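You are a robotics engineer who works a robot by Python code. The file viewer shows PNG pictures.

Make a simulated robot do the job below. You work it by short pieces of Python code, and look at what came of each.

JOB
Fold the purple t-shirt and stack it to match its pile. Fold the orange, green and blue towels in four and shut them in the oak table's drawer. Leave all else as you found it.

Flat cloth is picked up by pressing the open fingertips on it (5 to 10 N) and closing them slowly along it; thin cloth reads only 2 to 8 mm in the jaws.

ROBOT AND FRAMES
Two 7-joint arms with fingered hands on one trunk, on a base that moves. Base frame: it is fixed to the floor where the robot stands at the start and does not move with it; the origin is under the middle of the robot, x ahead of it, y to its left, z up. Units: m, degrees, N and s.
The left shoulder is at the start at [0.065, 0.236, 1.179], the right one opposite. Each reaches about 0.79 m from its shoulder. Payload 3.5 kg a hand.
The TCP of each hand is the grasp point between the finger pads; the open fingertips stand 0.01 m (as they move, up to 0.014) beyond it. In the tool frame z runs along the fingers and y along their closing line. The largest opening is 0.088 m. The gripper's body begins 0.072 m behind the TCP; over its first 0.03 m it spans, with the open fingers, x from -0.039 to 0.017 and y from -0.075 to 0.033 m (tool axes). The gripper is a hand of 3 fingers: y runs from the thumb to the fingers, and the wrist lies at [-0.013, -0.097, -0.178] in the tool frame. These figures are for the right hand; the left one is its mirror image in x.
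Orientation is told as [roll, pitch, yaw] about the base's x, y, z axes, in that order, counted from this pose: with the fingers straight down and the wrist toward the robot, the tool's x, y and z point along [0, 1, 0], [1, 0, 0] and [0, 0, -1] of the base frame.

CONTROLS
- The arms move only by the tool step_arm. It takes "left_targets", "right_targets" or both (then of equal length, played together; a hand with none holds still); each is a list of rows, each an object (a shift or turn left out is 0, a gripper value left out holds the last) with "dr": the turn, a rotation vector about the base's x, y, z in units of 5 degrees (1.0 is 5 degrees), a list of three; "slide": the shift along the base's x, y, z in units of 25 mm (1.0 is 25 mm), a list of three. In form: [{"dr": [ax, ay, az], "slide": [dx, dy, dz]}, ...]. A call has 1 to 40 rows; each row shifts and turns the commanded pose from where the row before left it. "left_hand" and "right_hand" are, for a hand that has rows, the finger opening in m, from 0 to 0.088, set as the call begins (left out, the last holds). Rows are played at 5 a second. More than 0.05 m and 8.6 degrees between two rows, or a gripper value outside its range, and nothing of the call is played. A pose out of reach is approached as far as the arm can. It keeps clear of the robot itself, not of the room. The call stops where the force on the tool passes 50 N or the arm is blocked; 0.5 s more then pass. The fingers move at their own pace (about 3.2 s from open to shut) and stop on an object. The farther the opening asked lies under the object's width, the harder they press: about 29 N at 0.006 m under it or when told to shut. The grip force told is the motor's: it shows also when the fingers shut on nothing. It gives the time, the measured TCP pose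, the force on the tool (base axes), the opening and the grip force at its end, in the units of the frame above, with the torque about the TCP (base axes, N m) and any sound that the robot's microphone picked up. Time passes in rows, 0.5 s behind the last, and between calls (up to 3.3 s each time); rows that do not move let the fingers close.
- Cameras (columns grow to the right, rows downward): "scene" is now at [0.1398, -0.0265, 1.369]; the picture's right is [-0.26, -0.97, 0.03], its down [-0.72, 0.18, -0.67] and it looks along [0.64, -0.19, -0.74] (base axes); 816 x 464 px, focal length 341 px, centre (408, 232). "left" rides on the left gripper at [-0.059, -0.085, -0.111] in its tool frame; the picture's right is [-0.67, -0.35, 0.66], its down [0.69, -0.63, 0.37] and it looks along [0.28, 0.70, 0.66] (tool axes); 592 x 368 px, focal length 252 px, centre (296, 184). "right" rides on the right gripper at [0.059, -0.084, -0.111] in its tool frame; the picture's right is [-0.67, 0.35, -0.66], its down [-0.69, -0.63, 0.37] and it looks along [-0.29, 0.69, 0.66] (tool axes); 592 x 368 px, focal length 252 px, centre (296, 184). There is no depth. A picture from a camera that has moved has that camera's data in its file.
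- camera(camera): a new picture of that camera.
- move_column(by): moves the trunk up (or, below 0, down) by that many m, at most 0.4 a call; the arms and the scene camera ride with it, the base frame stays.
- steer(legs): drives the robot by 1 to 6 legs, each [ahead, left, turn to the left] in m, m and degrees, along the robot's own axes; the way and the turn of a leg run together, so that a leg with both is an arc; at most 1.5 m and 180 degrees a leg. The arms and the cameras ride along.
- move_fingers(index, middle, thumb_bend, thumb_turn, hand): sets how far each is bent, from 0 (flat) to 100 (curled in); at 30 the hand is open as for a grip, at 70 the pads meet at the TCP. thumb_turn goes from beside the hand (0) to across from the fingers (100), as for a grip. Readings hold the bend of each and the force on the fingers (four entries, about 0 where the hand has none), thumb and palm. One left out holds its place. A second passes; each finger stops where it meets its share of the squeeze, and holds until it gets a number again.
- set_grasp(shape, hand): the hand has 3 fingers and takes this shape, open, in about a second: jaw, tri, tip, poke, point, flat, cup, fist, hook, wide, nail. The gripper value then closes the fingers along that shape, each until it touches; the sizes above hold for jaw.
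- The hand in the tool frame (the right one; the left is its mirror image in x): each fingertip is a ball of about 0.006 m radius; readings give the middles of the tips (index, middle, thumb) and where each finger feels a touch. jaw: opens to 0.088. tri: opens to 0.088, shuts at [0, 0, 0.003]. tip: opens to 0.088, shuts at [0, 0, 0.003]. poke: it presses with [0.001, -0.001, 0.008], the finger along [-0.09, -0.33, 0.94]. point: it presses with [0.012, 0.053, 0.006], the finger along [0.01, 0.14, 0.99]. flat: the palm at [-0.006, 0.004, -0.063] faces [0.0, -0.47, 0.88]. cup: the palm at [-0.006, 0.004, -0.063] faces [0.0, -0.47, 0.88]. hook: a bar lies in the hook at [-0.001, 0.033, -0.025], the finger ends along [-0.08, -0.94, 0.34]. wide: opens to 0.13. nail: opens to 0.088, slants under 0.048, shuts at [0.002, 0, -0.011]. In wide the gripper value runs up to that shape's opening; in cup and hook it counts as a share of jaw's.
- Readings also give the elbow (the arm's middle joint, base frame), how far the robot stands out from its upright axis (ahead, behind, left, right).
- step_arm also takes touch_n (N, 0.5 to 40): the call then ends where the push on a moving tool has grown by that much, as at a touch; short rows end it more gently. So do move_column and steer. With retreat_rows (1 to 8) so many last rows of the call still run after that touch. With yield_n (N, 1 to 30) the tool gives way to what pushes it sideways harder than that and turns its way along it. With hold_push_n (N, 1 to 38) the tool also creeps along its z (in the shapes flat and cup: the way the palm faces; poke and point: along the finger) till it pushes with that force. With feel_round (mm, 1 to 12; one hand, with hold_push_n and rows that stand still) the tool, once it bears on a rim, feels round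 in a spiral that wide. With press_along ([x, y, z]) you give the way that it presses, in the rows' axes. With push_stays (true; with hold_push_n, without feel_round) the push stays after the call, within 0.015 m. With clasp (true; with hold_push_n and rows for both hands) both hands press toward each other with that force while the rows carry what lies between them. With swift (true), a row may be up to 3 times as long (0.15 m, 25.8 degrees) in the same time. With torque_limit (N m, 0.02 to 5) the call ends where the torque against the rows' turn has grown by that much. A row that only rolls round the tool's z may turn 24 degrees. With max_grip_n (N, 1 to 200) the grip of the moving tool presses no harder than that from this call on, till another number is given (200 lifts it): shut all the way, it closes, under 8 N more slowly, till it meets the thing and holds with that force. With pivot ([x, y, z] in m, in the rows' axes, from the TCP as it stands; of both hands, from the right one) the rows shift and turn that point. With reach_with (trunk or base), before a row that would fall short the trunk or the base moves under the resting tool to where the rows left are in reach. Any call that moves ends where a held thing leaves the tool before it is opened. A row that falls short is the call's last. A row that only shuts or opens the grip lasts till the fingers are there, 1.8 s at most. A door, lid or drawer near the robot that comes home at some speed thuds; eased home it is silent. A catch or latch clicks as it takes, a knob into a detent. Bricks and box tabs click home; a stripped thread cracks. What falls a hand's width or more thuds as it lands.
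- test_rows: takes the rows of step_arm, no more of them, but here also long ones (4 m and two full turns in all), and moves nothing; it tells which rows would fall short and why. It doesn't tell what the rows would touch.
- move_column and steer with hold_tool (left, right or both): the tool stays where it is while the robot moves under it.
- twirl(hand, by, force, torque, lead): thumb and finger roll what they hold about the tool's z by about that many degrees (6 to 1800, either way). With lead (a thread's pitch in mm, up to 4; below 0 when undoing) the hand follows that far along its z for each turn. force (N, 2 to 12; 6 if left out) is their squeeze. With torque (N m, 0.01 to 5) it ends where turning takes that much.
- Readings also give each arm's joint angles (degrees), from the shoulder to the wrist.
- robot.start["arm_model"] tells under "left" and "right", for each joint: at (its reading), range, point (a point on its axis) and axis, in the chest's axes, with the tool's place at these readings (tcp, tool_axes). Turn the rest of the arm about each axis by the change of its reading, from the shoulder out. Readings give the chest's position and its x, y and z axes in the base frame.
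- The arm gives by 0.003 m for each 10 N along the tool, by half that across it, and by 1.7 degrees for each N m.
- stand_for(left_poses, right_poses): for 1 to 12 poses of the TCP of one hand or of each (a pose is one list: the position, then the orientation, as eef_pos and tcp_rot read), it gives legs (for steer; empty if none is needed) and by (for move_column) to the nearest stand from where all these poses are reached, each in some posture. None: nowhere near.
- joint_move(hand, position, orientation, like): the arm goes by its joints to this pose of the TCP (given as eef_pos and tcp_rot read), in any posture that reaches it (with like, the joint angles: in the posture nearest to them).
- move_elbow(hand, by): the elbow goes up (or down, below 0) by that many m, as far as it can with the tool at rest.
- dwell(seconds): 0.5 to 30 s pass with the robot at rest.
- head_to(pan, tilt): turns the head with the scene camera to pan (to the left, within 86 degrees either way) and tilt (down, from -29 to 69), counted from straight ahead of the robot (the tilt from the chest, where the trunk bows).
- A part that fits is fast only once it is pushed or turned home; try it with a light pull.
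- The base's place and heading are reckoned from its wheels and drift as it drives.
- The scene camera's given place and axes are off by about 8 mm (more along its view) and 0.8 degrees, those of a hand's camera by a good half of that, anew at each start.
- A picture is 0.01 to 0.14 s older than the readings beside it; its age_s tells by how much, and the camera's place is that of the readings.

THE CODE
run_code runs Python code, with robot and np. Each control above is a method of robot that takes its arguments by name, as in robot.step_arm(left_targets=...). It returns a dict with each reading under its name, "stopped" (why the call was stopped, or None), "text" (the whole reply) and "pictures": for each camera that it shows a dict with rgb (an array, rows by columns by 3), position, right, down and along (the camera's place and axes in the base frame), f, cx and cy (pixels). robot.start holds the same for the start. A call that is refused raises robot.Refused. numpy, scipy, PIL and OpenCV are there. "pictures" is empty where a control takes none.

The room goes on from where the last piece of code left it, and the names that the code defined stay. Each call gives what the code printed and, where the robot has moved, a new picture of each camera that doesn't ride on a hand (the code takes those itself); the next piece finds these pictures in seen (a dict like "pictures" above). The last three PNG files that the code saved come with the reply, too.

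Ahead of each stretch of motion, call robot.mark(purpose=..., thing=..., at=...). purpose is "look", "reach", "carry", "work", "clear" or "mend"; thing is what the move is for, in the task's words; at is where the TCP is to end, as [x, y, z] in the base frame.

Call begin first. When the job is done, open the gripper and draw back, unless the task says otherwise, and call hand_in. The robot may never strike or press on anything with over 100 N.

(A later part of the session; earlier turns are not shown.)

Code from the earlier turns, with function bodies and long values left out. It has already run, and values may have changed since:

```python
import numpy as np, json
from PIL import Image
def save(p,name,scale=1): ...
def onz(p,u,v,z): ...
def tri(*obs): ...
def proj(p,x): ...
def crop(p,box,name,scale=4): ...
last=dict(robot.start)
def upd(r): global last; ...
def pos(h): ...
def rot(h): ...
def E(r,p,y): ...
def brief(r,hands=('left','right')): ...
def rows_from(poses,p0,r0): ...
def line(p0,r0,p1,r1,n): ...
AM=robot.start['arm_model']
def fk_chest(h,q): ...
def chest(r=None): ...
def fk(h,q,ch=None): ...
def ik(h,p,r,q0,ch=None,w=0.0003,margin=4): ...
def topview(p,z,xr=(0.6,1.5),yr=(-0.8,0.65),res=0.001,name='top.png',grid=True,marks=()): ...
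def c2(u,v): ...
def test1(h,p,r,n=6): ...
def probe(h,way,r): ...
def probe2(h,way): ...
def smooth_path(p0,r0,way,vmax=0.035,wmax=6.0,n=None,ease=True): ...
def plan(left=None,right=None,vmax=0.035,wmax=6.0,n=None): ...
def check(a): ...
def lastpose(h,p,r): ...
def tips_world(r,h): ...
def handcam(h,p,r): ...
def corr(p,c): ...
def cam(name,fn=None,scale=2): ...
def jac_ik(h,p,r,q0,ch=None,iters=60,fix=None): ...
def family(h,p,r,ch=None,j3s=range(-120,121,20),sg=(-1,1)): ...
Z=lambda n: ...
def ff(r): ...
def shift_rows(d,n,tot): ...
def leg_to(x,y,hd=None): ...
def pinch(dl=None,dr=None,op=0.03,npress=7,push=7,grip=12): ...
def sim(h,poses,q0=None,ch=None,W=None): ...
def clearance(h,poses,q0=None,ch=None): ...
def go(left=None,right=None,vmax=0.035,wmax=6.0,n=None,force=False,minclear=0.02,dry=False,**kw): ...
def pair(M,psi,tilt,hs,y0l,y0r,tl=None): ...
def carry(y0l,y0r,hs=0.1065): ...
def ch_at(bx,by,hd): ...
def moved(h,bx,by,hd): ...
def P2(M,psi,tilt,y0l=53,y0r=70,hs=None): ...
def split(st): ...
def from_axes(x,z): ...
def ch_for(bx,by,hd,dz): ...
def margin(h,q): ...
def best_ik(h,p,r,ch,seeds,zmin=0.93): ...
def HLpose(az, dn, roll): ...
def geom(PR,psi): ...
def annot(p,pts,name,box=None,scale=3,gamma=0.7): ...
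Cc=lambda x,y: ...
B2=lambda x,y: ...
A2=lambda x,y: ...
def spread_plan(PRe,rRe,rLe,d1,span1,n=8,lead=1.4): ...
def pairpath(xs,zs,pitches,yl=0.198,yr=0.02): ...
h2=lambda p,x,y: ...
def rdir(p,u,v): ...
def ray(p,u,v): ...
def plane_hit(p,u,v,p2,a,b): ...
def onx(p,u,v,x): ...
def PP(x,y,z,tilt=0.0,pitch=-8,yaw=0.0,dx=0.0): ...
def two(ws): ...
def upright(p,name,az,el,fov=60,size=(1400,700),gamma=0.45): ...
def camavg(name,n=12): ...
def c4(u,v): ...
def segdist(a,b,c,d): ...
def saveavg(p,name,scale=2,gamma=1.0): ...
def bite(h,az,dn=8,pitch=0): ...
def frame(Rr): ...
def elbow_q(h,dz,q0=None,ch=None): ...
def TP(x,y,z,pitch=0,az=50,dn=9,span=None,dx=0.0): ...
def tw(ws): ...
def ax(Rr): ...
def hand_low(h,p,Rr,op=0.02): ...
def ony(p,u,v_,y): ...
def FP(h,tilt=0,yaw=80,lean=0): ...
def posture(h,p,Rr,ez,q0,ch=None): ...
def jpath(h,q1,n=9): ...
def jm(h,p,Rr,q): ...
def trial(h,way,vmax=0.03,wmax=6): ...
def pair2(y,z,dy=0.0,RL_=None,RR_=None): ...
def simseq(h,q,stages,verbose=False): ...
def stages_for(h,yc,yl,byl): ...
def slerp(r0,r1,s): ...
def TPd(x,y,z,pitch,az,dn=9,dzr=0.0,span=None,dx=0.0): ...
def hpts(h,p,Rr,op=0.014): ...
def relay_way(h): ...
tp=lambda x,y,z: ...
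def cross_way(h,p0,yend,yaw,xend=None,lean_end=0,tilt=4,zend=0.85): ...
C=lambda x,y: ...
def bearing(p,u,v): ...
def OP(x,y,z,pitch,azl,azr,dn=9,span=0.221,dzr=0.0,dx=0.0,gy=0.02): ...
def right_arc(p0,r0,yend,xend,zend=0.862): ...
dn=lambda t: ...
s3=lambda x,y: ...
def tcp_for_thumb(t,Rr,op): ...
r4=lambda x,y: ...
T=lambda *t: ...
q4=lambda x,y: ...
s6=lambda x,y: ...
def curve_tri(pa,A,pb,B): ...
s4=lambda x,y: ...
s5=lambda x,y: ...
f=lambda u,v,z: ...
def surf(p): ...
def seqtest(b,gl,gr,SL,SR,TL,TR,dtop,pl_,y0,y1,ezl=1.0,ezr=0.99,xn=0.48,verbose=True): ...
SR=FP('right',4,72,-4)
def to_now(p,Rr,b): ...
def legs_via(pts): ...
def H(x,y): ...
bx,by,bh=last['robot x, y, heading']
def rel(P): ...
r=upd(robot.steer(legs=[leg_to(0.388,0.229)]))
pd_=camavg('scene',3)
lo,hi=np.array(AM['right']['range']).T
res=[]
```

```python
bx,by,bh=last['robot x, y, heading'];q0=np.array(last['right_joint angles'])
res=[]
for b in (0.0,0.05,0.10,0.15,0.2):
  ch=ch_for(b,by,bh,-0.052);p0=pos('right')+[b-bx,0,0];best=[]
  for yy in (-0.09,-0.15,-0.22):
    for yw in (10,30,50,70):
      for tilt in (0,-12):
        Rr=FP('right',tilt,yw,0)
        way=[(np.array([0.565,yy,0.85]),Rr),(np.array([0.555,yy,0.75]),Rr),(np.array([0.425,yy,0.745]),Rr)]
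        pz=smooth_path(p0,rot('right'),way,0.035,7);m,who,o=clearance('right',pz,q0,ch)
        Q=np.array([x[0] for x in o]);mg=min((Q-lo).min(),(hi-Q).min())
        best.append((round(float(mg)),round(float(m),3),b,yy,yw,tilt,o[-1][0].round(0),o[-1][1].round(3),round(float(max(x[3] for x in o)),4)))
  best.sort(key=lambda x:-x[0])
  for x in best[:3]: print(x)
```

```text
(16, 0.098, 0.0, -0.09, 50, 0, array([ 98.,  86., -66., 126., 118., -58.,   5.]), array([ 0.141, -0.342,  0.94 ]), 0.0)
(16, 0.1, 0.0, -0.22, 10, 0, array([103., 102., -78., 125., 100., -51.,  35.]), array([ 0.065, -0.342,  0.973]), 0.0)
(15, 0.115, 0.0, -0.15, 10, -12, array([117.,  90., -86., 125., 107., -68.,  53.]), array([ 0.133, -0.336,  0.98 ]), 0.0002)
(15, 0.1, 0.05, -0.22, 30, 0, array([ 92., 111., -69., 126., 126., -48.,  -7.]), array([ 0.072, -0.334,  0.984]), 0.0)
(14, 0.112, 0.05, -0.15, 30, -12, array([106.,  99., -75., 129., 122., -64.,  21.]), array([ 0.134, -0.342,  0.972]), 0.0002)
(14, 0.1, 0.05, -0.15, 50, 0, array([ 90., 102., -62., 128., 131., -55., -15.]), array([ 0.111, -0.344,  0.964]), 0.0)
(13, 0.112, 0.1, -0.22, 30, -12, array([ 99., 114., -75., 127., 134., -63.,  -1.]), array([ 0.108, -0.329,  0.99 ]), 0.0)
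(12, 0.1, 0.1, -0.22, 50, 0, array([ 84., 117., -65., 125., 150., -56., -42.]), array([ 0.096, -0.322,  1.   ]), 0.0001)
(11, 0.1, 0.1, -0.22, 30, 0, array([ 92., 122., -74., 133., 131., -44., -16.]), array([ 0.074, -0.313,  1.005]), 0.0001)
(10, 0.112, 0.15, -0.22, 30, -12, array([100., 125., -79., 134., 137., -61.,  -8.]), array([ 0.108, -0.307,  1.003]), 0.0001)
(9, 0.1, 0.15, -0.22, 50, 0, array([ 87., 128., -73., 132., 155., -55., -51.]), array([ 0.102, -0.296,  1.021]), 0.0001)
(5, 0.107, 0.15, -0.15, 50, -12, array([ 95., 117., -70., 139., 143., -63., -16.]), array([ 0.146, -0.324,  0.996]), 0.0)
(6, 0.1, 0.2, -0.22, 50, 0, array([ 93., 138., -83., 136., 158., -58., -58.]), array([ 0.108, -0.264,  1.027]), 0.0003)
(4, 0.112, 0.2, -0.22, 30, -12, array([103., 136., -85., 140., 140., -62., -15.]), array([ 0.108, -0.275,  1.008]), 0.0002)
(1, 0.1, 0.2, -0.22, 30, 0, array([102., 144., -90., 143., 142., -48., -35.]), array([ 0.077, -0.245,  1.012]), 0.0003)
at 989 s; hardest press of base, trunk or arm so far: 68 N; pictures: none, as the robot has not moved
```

```python
robot.mark(purpose='mend',thing='drawer',at=[0.575,-0.22,0.737])
r=upd(robot.steer(legs=[leg_to(0.10,0.235)]));brief(r);print([l for l in r['text'].split('\n') if 'lean' in l])
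RP=FP('right',-12,32,0)
way=[(np.array([0.585,-0.20,0.86]),RP),(np.array([0.575,-0.22,0.737]),RP)]
go(right=way,vmax=0.03,dry=True)
pd_=camavg('scene',3);topview(pd_,0.771,(0.2,0.9),(-0.7,0.2),0.001,'t1.png')
```

```text
t=991.6 stopped=None base=[0.1014, 0.2385, -20.7] chest=[0.2159, 0.1917, 0.9048]
  left p=[0.7895, -0.0171, 0.934] r=[11.9, -4.3, -87.7] F=[-1.2, 0.0, 1.1] w=0.0577 gf=0.1 q=[130.8, 43.9, -65.2, 60.5, 123.1, -81.2, 1.3] elb=[0.634, 0.333, 1.0]
  right p=[0.6296, -0.02, 0.9345] r=[-3.6, 2.8, 72.7] F=[-1.2, 1.2, 0.7] w=0.0355 gf=0.0 q=[129.6, 59.0, -62.9, 86.6, 151.1, -97.0, -1.8] elb=[0.382, -0.253, 1.007]
[]
clear right 0.104 (14, np.float64(1.0)) end q [105.  87. -74. 100. 132. -72.   3.] elbow [ 0.257 -0.338  0.945] maxerr 0.0
rows 15 ok True
at 992 s; hardest press of base, trunk or arm so far: 68 N; pictures: scene, t1.png
```

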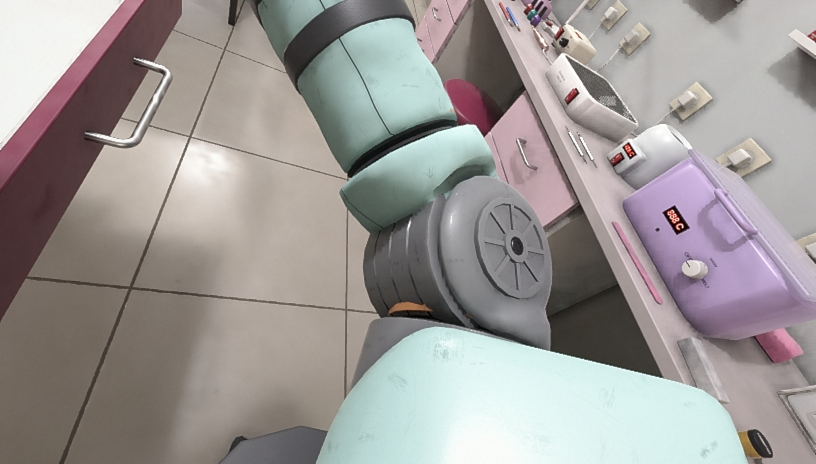

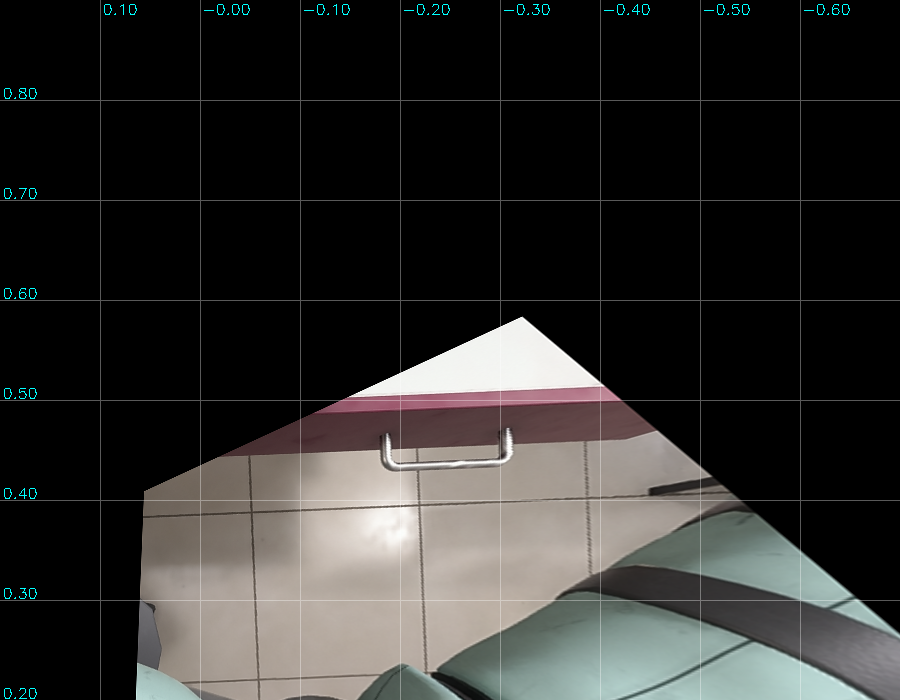

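```python
upd(robot.head_to(pan=-12,tilt=20))
robot.mark(purpose='mend',thing='drawer',at=[0.452,-0.225,0.737])
way=[(np.array([0.592,-0.20,0.86]),RP),(np.array([0.58,-0.22,0.737]),RP)]
go(right=way,vmax=0.03,right_hand=0.058)
r=upd(robot.step_arm(right_targets=shift_rows(np.array([-0.128,-0.005,0]),24,24),touch_n=11));brief(r,['right']);print([l for l in r['text'].split('\n') if 'lean' in l or 'sound' in l or 'heard' in l])
pd_=camavg('scene',3);topview(pd_,0.771,(0.2,0.9),(-0.7,0.2),0.001,'t1.png');saveavg(camavg('right',2),'r.png')
```

```text
t=996.7 stopped=None base=[0.1015, 0.2385, -20.7] chest=[0.2153, 0.1912, 0.9048]
  right p=[0.5794, -0.2204, 0.7362] r=[6.4, 10.2, 32.7] F=[-0.4, -0.7, 2.8] w=0.0566 gf=0.1 q=[104.2, 86.2, -72.1, 99.7, 131.7, -73.3, 4.0] elb=[0.256, -0.337, 0.943]
t=1002.1 stopped=None base=[0.1015, 0.2385, -20.7] chest=[0.215, 0.1913, 0.9048]
  right p=[0.4529, -0.2252, 0.7365] r=[6.3, 10.1, 32.8] F=[4.8, 0.5, -0.2] w=0.0588 gf=0.0 q=[96.1, 111.1, -70.3, 123.4, 135.1, -64.1, -3.6] elb=[0.132, -0.332, 0.981]
[]
at 1002 s; hardest press of base, trunk or arm so far: 68 N; pictures: scene, t1.png, r.png
```

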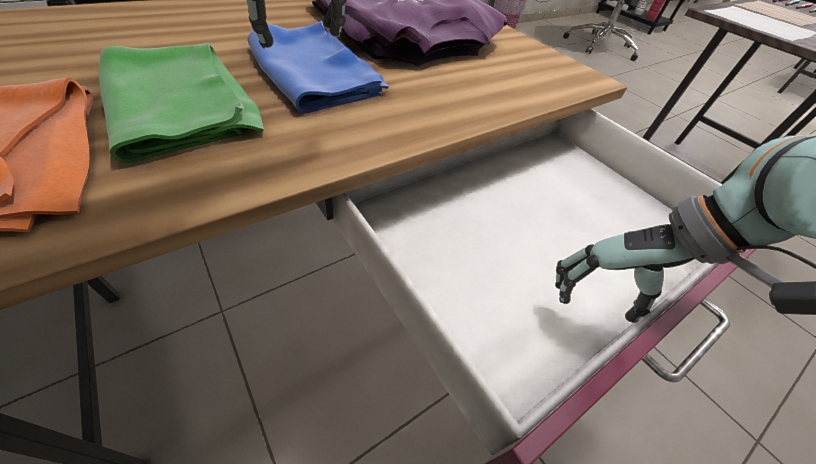

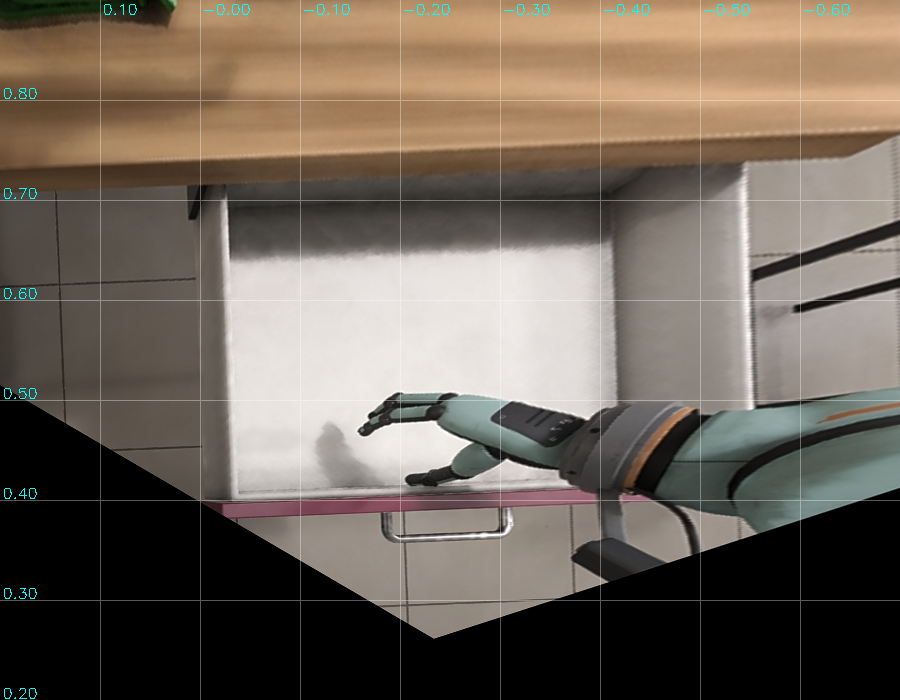

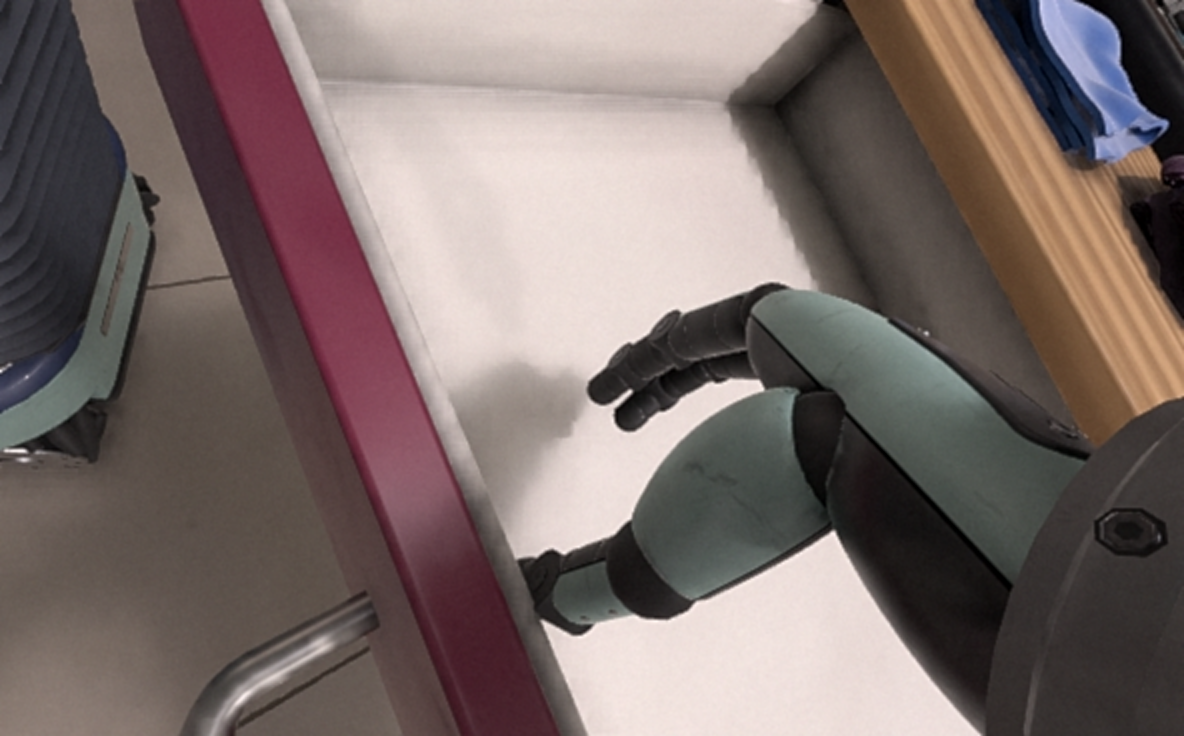

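```python
robot.mark(purpose='reach',thing='blue towel',at=[0.90,-0.03,0.925])
way=[(np.array([0.485,-0.215,0.79]),RP),(np.array([0.545,-0.14,0.89]),slerp(RP,SR,0.5)),(np.array([0.617,-0.03,0.925]),SR)]
go(right=way,vmax=0.03)
r=upd(robot.steer(legs=[leg_to(0.385,0.238)]));brief(r);print([l for l in r['text'].split('\n') if 'lean' in l])
p=camavg('scene',4);saveavg(p,'s0.png')
pl=camavg('left',3);pr=camavg('right',3)
a=topview(p,0.82,(0.78,1.18),(-0.24,0.08),0.0007,'t0.png');b=topview(pl,0.82,(0.78,1.18),(-0.24,0.08),0.0007,'t1.png');c=topview(pr,0.82,(0.78,1.18),(-0.24,0.08),0.0007,'t2.png')
Image.fromarray(np.hstack([np.array(Image.open(f)) for f in('t0.png','t1.png','t2.png')])).save('t3.png')
saveavg(p,'s0.png');saveavg(pl,'l.png');Image.open('t3.png').save('t4.png')
```

```text
t=1005.5 stopped=None base=[0.1015, 0.2385, -20.7] chest=[0.2152, 0.1918, 0.9054]
  right p=[0.6165, -0.0295, 0.925] r=[-3.5, 2.7, 71.4] F=[0.4, -0.4, 0.9] w=0.0581 gf=0.0 q=[126.5, 62.1, -60.7, 91.4, 149.5, -96.0, 0.1] elb=[0.371, -0.266, 0.998]
t=1008.2 stopped=None base=[0.3833, 0.2331, -20.6] chest=[0.4968, 0.1932, 0.9055]
  left p=[1.0721, -0.0107, 0.9351] r=[12.0, -4.3, -87.3] F=[-1.6, 0.9, -0.6] w=0.0577 gf=0.1 q=[130.7, 44.0, -65.2, 60.7, 123.1, -81.1, 1.3] elb=[0.915, 0.338, 1.001]
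  right p=[0.8996, -0.0249, 0.9254] r=[-3.6, 2.7, 71.8] F=[1.1, 0.6, -0.3] w=0.0581 gf=0.0 q=[126.5, 62.2, -60.6, 91.5, 149.5, -95.9, 0.1] elb=[0.656, -0.264, 0.998]
[]
at 1008 s; hardest press of base, trunk or arm so far: 68 N; pictures: scene, s0.png, l.png, t4.png
```

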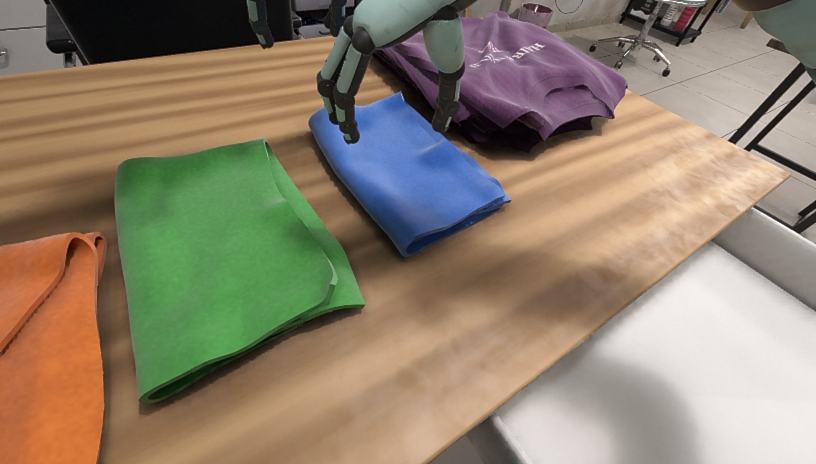

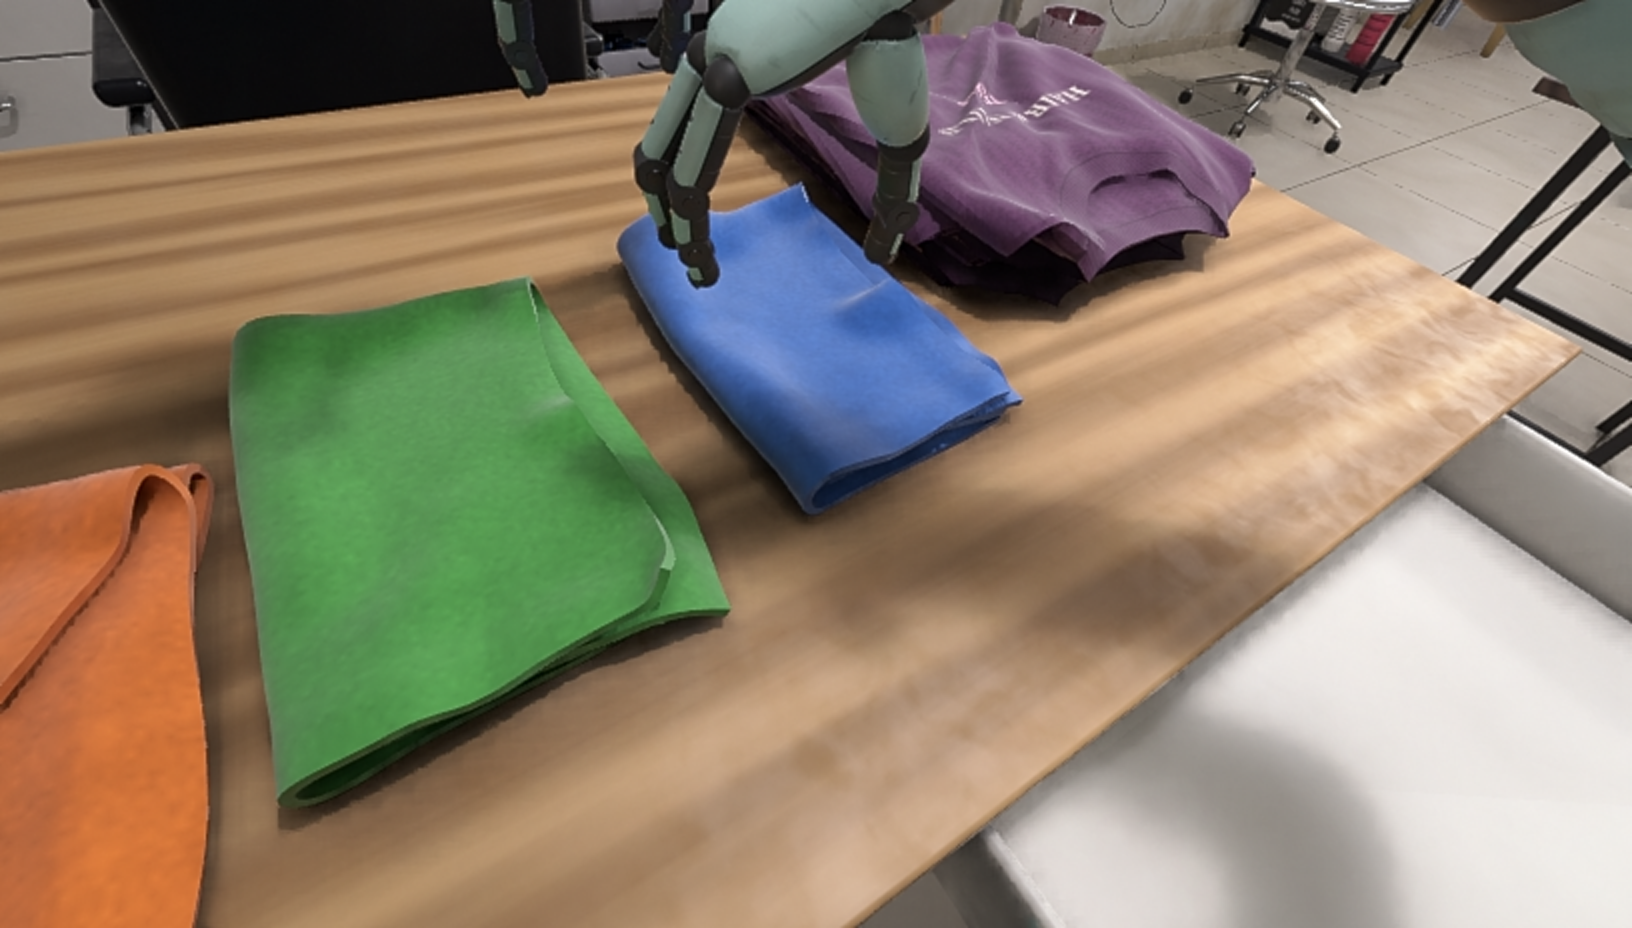

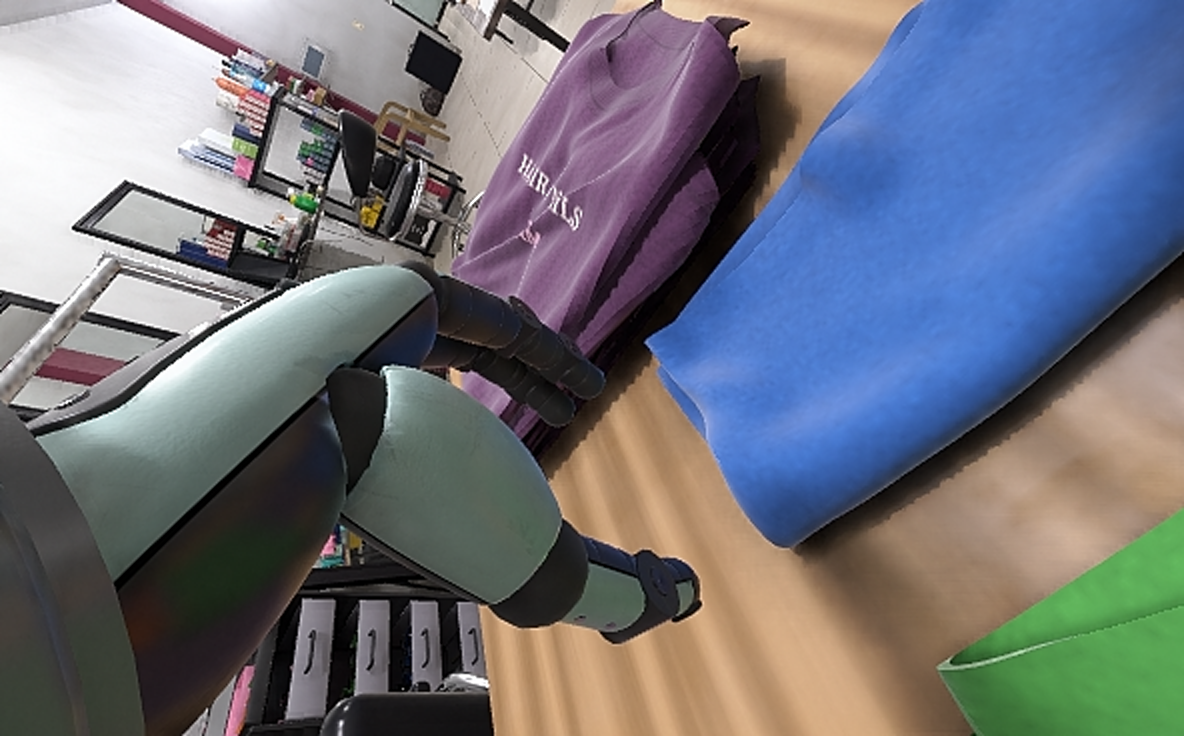

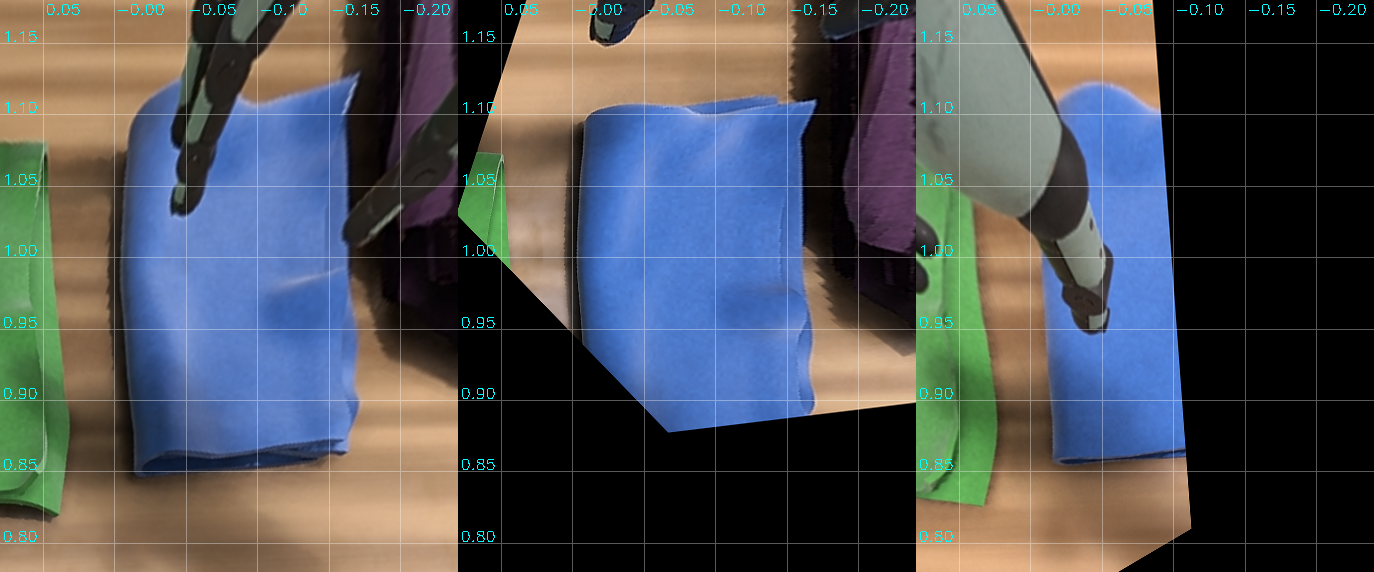

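```python
SL=FP('left',12,88,8);SR=FP('right',4,72,-6)
def tipsat(h,p,Rr,op):
    s=1 if h=='right' else -1
    return (np.array([[s*0.005,op/2+0.0062,0.003],[-s*0.009,op/2+0.0062,0.003],[0,-op/2-0.0065,0.0015]])@ax(Rr).T+p).round(4)
gl=np.array([1.06,-0.019,0.817]);gr=np.array([0.905,-0.025,0.817])
print(tipsat('left',gl,SL,0.055));print(tipsat('right',gr,SR,0.055))
robot.mark(purpose='reach',thing='blue towel',at=gr.tolist())
go(left=[(gl+[0,0,0.033],SL)],right=[(gr+[0,0,0.033],SR)],vmax=0.02,left_hand=0.055,right_hand=0.055)
pl=camavg('left',2);pr=camavg('right',2);saveavg(pl,'l.png');saveavg(pr,'r.png')
```

```text
[[ 1.0559 -0.0529  0.8179]
 [ 1.0696 -0.0525  0.8208]
 [ 1.0602  0.0144  0.8107]]
[[ 0.9109  0.0081  0.8109]
 [ 0.9242  0.0038  0.8118]
 [ 0.8944 -0.0573  0.8183]]
t=1009.9 stopped=None base=[0.3832, 0.2331, -20.6] chest=[0.4971, 0.1932, 0.9054]
  left p=[1.0597, -0.0189, 0.85] r=[11.9, -8.2, -89.6] F=[-0.4, 1.3, 1.4] w=0.0548 gf=0.1 q=[118.9, 47.4, -64.1, 75.0, 112.4, -66.9, 0.7] elb=[0.931, 0.366, 0.947]
  right p=[0.9052, -0.025, 0.8493] r=[-3.9, 4.6, 71.8] F=[-0.5, 1.2, 2.9] w=0.0551 gf=0.0 q=[117.6, 61.9, -61.1, 97.9, 139.1, -88.6, -2.5] elb=[0.659, -0.274, 0.96]
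at 1010 s; hardest press of base, trunk or arm so far: 68 N; pictures: scene, l.png, r.png
```

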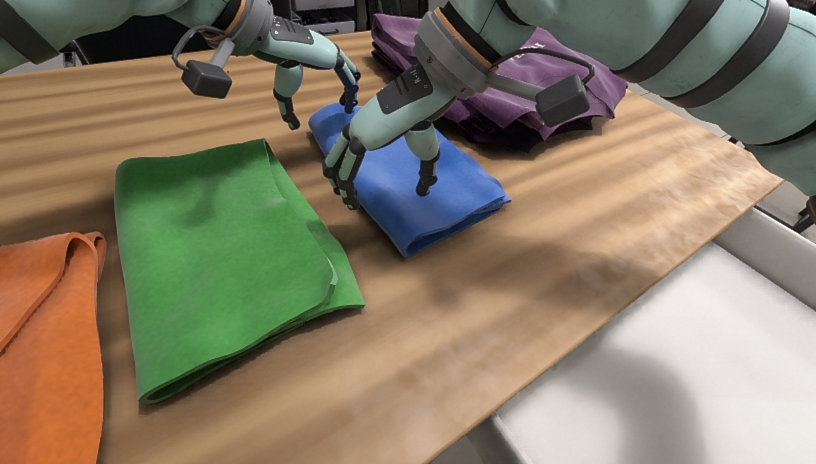

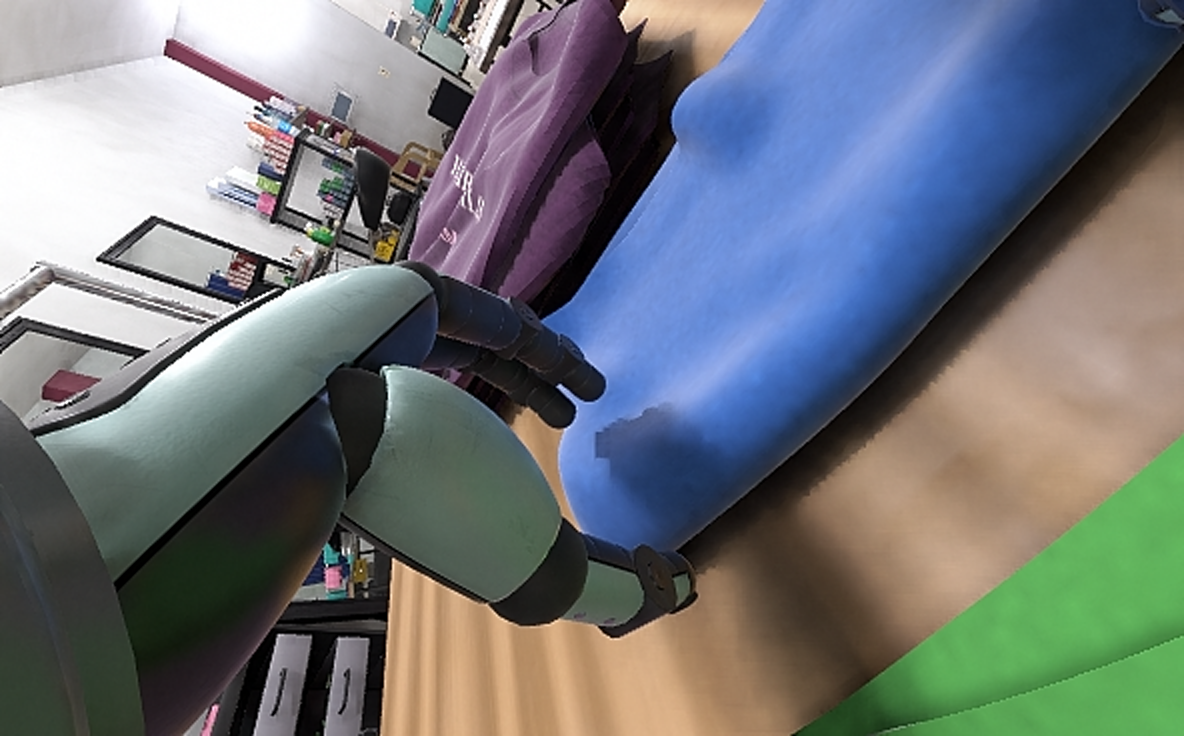

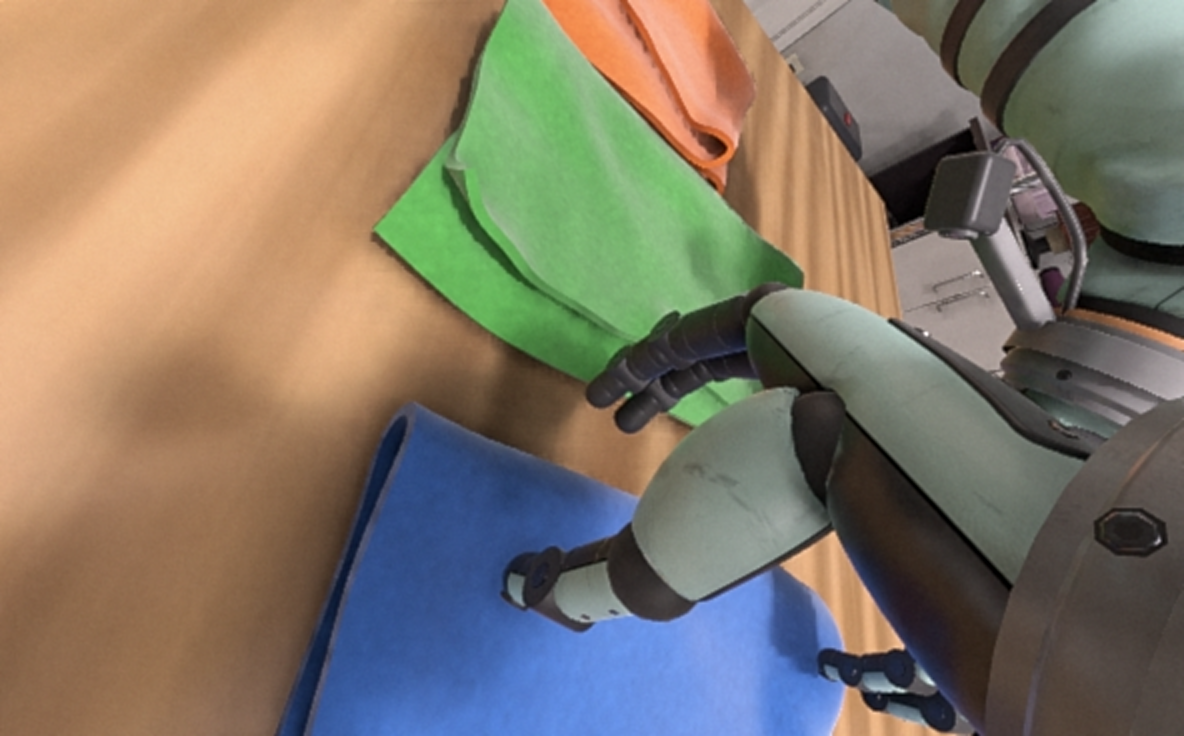

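```python
go(left=[(gl+[0,0,0.004],SL)],right=[(gr+[0,0,0.004],SR)],vmax=0.008)
r=upd(robot.step_arm(left_targets=Z(6),right_targets=Z(6),hold_push_n=9));brief(r)
for h in('left','right'): print(h,tips_world(r,h).round(4),r[h+'_finger forces'])
pl=camavg('left',2);pr=camavg('right',2);saveavg(pl,'l.png');saveavg(pr,'r.png')
```

```text
t=1011.5 stopped=None base=[0.3832, 0.2331, -20.6] chest=[0.4968, 0.1934, 0.9055]
  left p=[1.0603, -0.0187, 0.821] r=[12.3, -8.4, -89.6] F=[-0.7, -1.0, 2.2] w=0.0548 gf=0.0 q=[115.5, 47.5, -64.3, 77.1, 108.6, -63.4, 0.3] elb=[0.933, 0.37, 0.93]
  right p=[0.9047, -0.0247, 0.8214] r=[-3.7, 5.1, 71.7] F=[-0.5, 0.5, 2.2] w=0.0551 gf=0.0 q=[114.3, 61.7, -61.4, 99.8, 135.5, -86.1, -3.4] elb=[0.6589, -0.277, 0.946]
t=1013.1 stopped=None base=[0.3832, 0.2331, -20.6] chest=[0.4956, 0.1943, 0.9058]
  left p=[1.0612, -0.0191, 0.8154] r=[12.3, -8.8, -89.6] F=[-2.0, 1.9, 7.3] w=0.054 gf=0.0 q=[114.6, 47.2, -64.2, 76.8, 107.9, -62.5, -0.5] elb=[0.933, 0.37, 0.926]
  right p=[0.9051, -0.0246, 0.8165] r=[-3.7, 5.3, 71.7] F=[-0.7, 0.8, 6.1] w=0.0551 gf=0.0 q=[113.7, 61.4, -61.6, 99.7, 134.7, -85.7, -3.7] elb=[0.66, -0.277, 0.943]
left [[ 1.0574 -0.0529  0.8164]
 [ 1.0713 -0.0522  0.8186]
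 [ 1.0612  0.0147  0.8082]] [0.0, 0.0, 0.0, 0.1, 0.0, 0.0]
right [[ 0.9109  0.0076  0.8098]
 [ 0.9246  0.0043  0.8117]
 [ 0.8941 -0.0567  0.8178]] [0.0, 0.0, 0.1, 0.1, 0.0, 0.0]
at 1013 s; hardest press of base, trunk or arm so far: 68 N; pictures: scene, l.png, r.png
```

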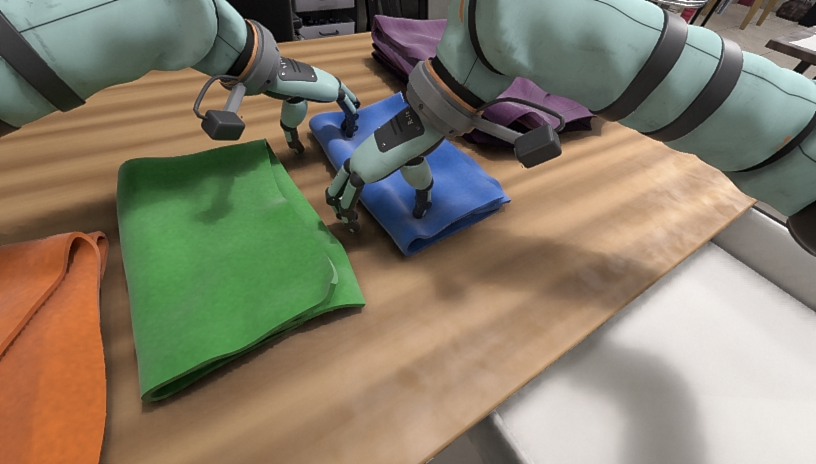

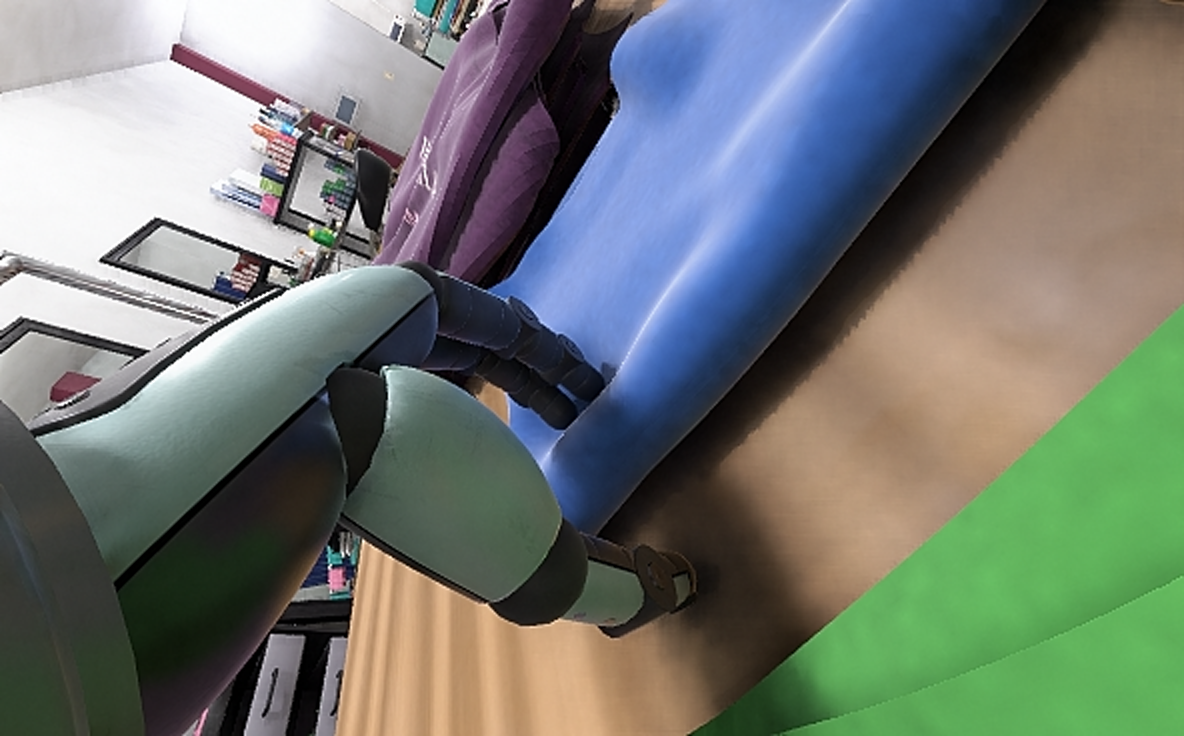

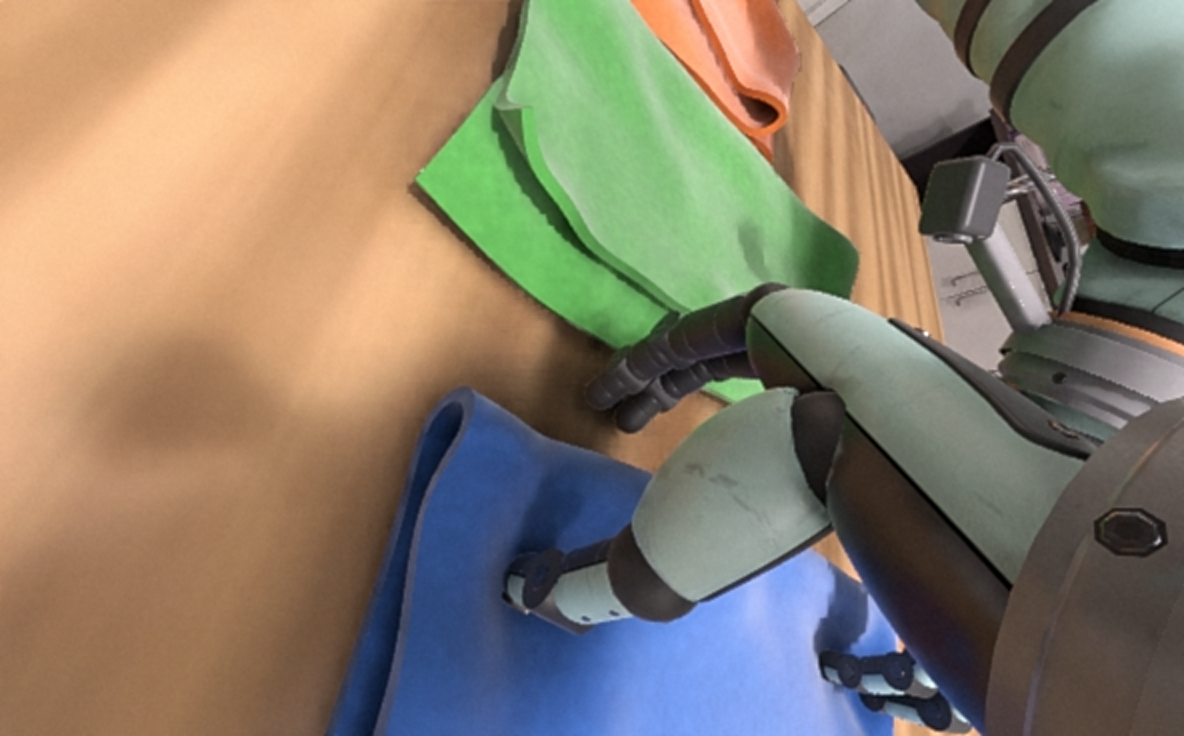

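```python
def hdir(Rr):
    v=ax(Rr)[:,1].copy();v[2]=0;return v/np.linalg.norm(v)
robot.mark(purpose='work',thing='blue towel',at=(gr+[0,-0.016,0]).tolist())
dl=hdir(SL)*0.016;dr=-hdir(SR)*0.016
r=upd(robot.step_arm(left_targets=shift_rows(dl,9,13),right_targets=shift_rows(dr,9,13),left_hand=0,right_hand=0,hold_push_n=8,max_grip_n=15));brief(r)
for h in('left','right'): print(h,tips_world(r,h).round(4),r[h+'_finger forces'])
pl=camavg('left',2);pr=camavg('right',2);saveavg(pl,'l.png');saveavg(pr,'r.png');p=camavg('scene',3);annot(p,[],'s1.png',box=(260,60,560,290),scale=5)
```

```text
t=1016.2 stopped=None base=[0.3832, 0.2331, -20.6] chest=[0.4951, 0.1941, 0.9058]
  left p=[1.0605, -0.0364, 0.8187] r=[12.3, -8.8, -89.7] F=[-3.3, -0.3, 8.6] w=0.0089 gf=15.2 q=[115.9, 44.0, -64.3, 73.0, 107.8, -62.9, -0.8] elb=[0.931, 0.352, 0.927]
  right p=[0.8988, -0.04, 0.8174] r=[-3.8, 5.2, 71.8] F=[2.2, 2.3, 8.5] w=0.003 gf=14.9 q=[112.6, 63.9, -60.7, 100.6, 136.1, -86.4, -5.2] elb=[0.649, -0.285, 0.942]
left [[ 1.0565 -0.049   0.8152]
 [ 1.0704 -0.0471  0.8184]
 [ 1.0589 -0.0269  0.8154]] [0.1, 0.1, 0.1, 0.1, 0.1, 0.0]
right [[ 0.8942 -0.0369  0.8135]
 [ 0.908  -0.0392  0.8131]
 [ 0.8952 -0.0571  0.8175]] [0.1, 0.0, 0.1, 0.0, 0.0, 0.0]
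at 1016 s; hardest press of base, trunk or arm so far: 68 N; pictures: scene, l.png, r.png, s1.png
```

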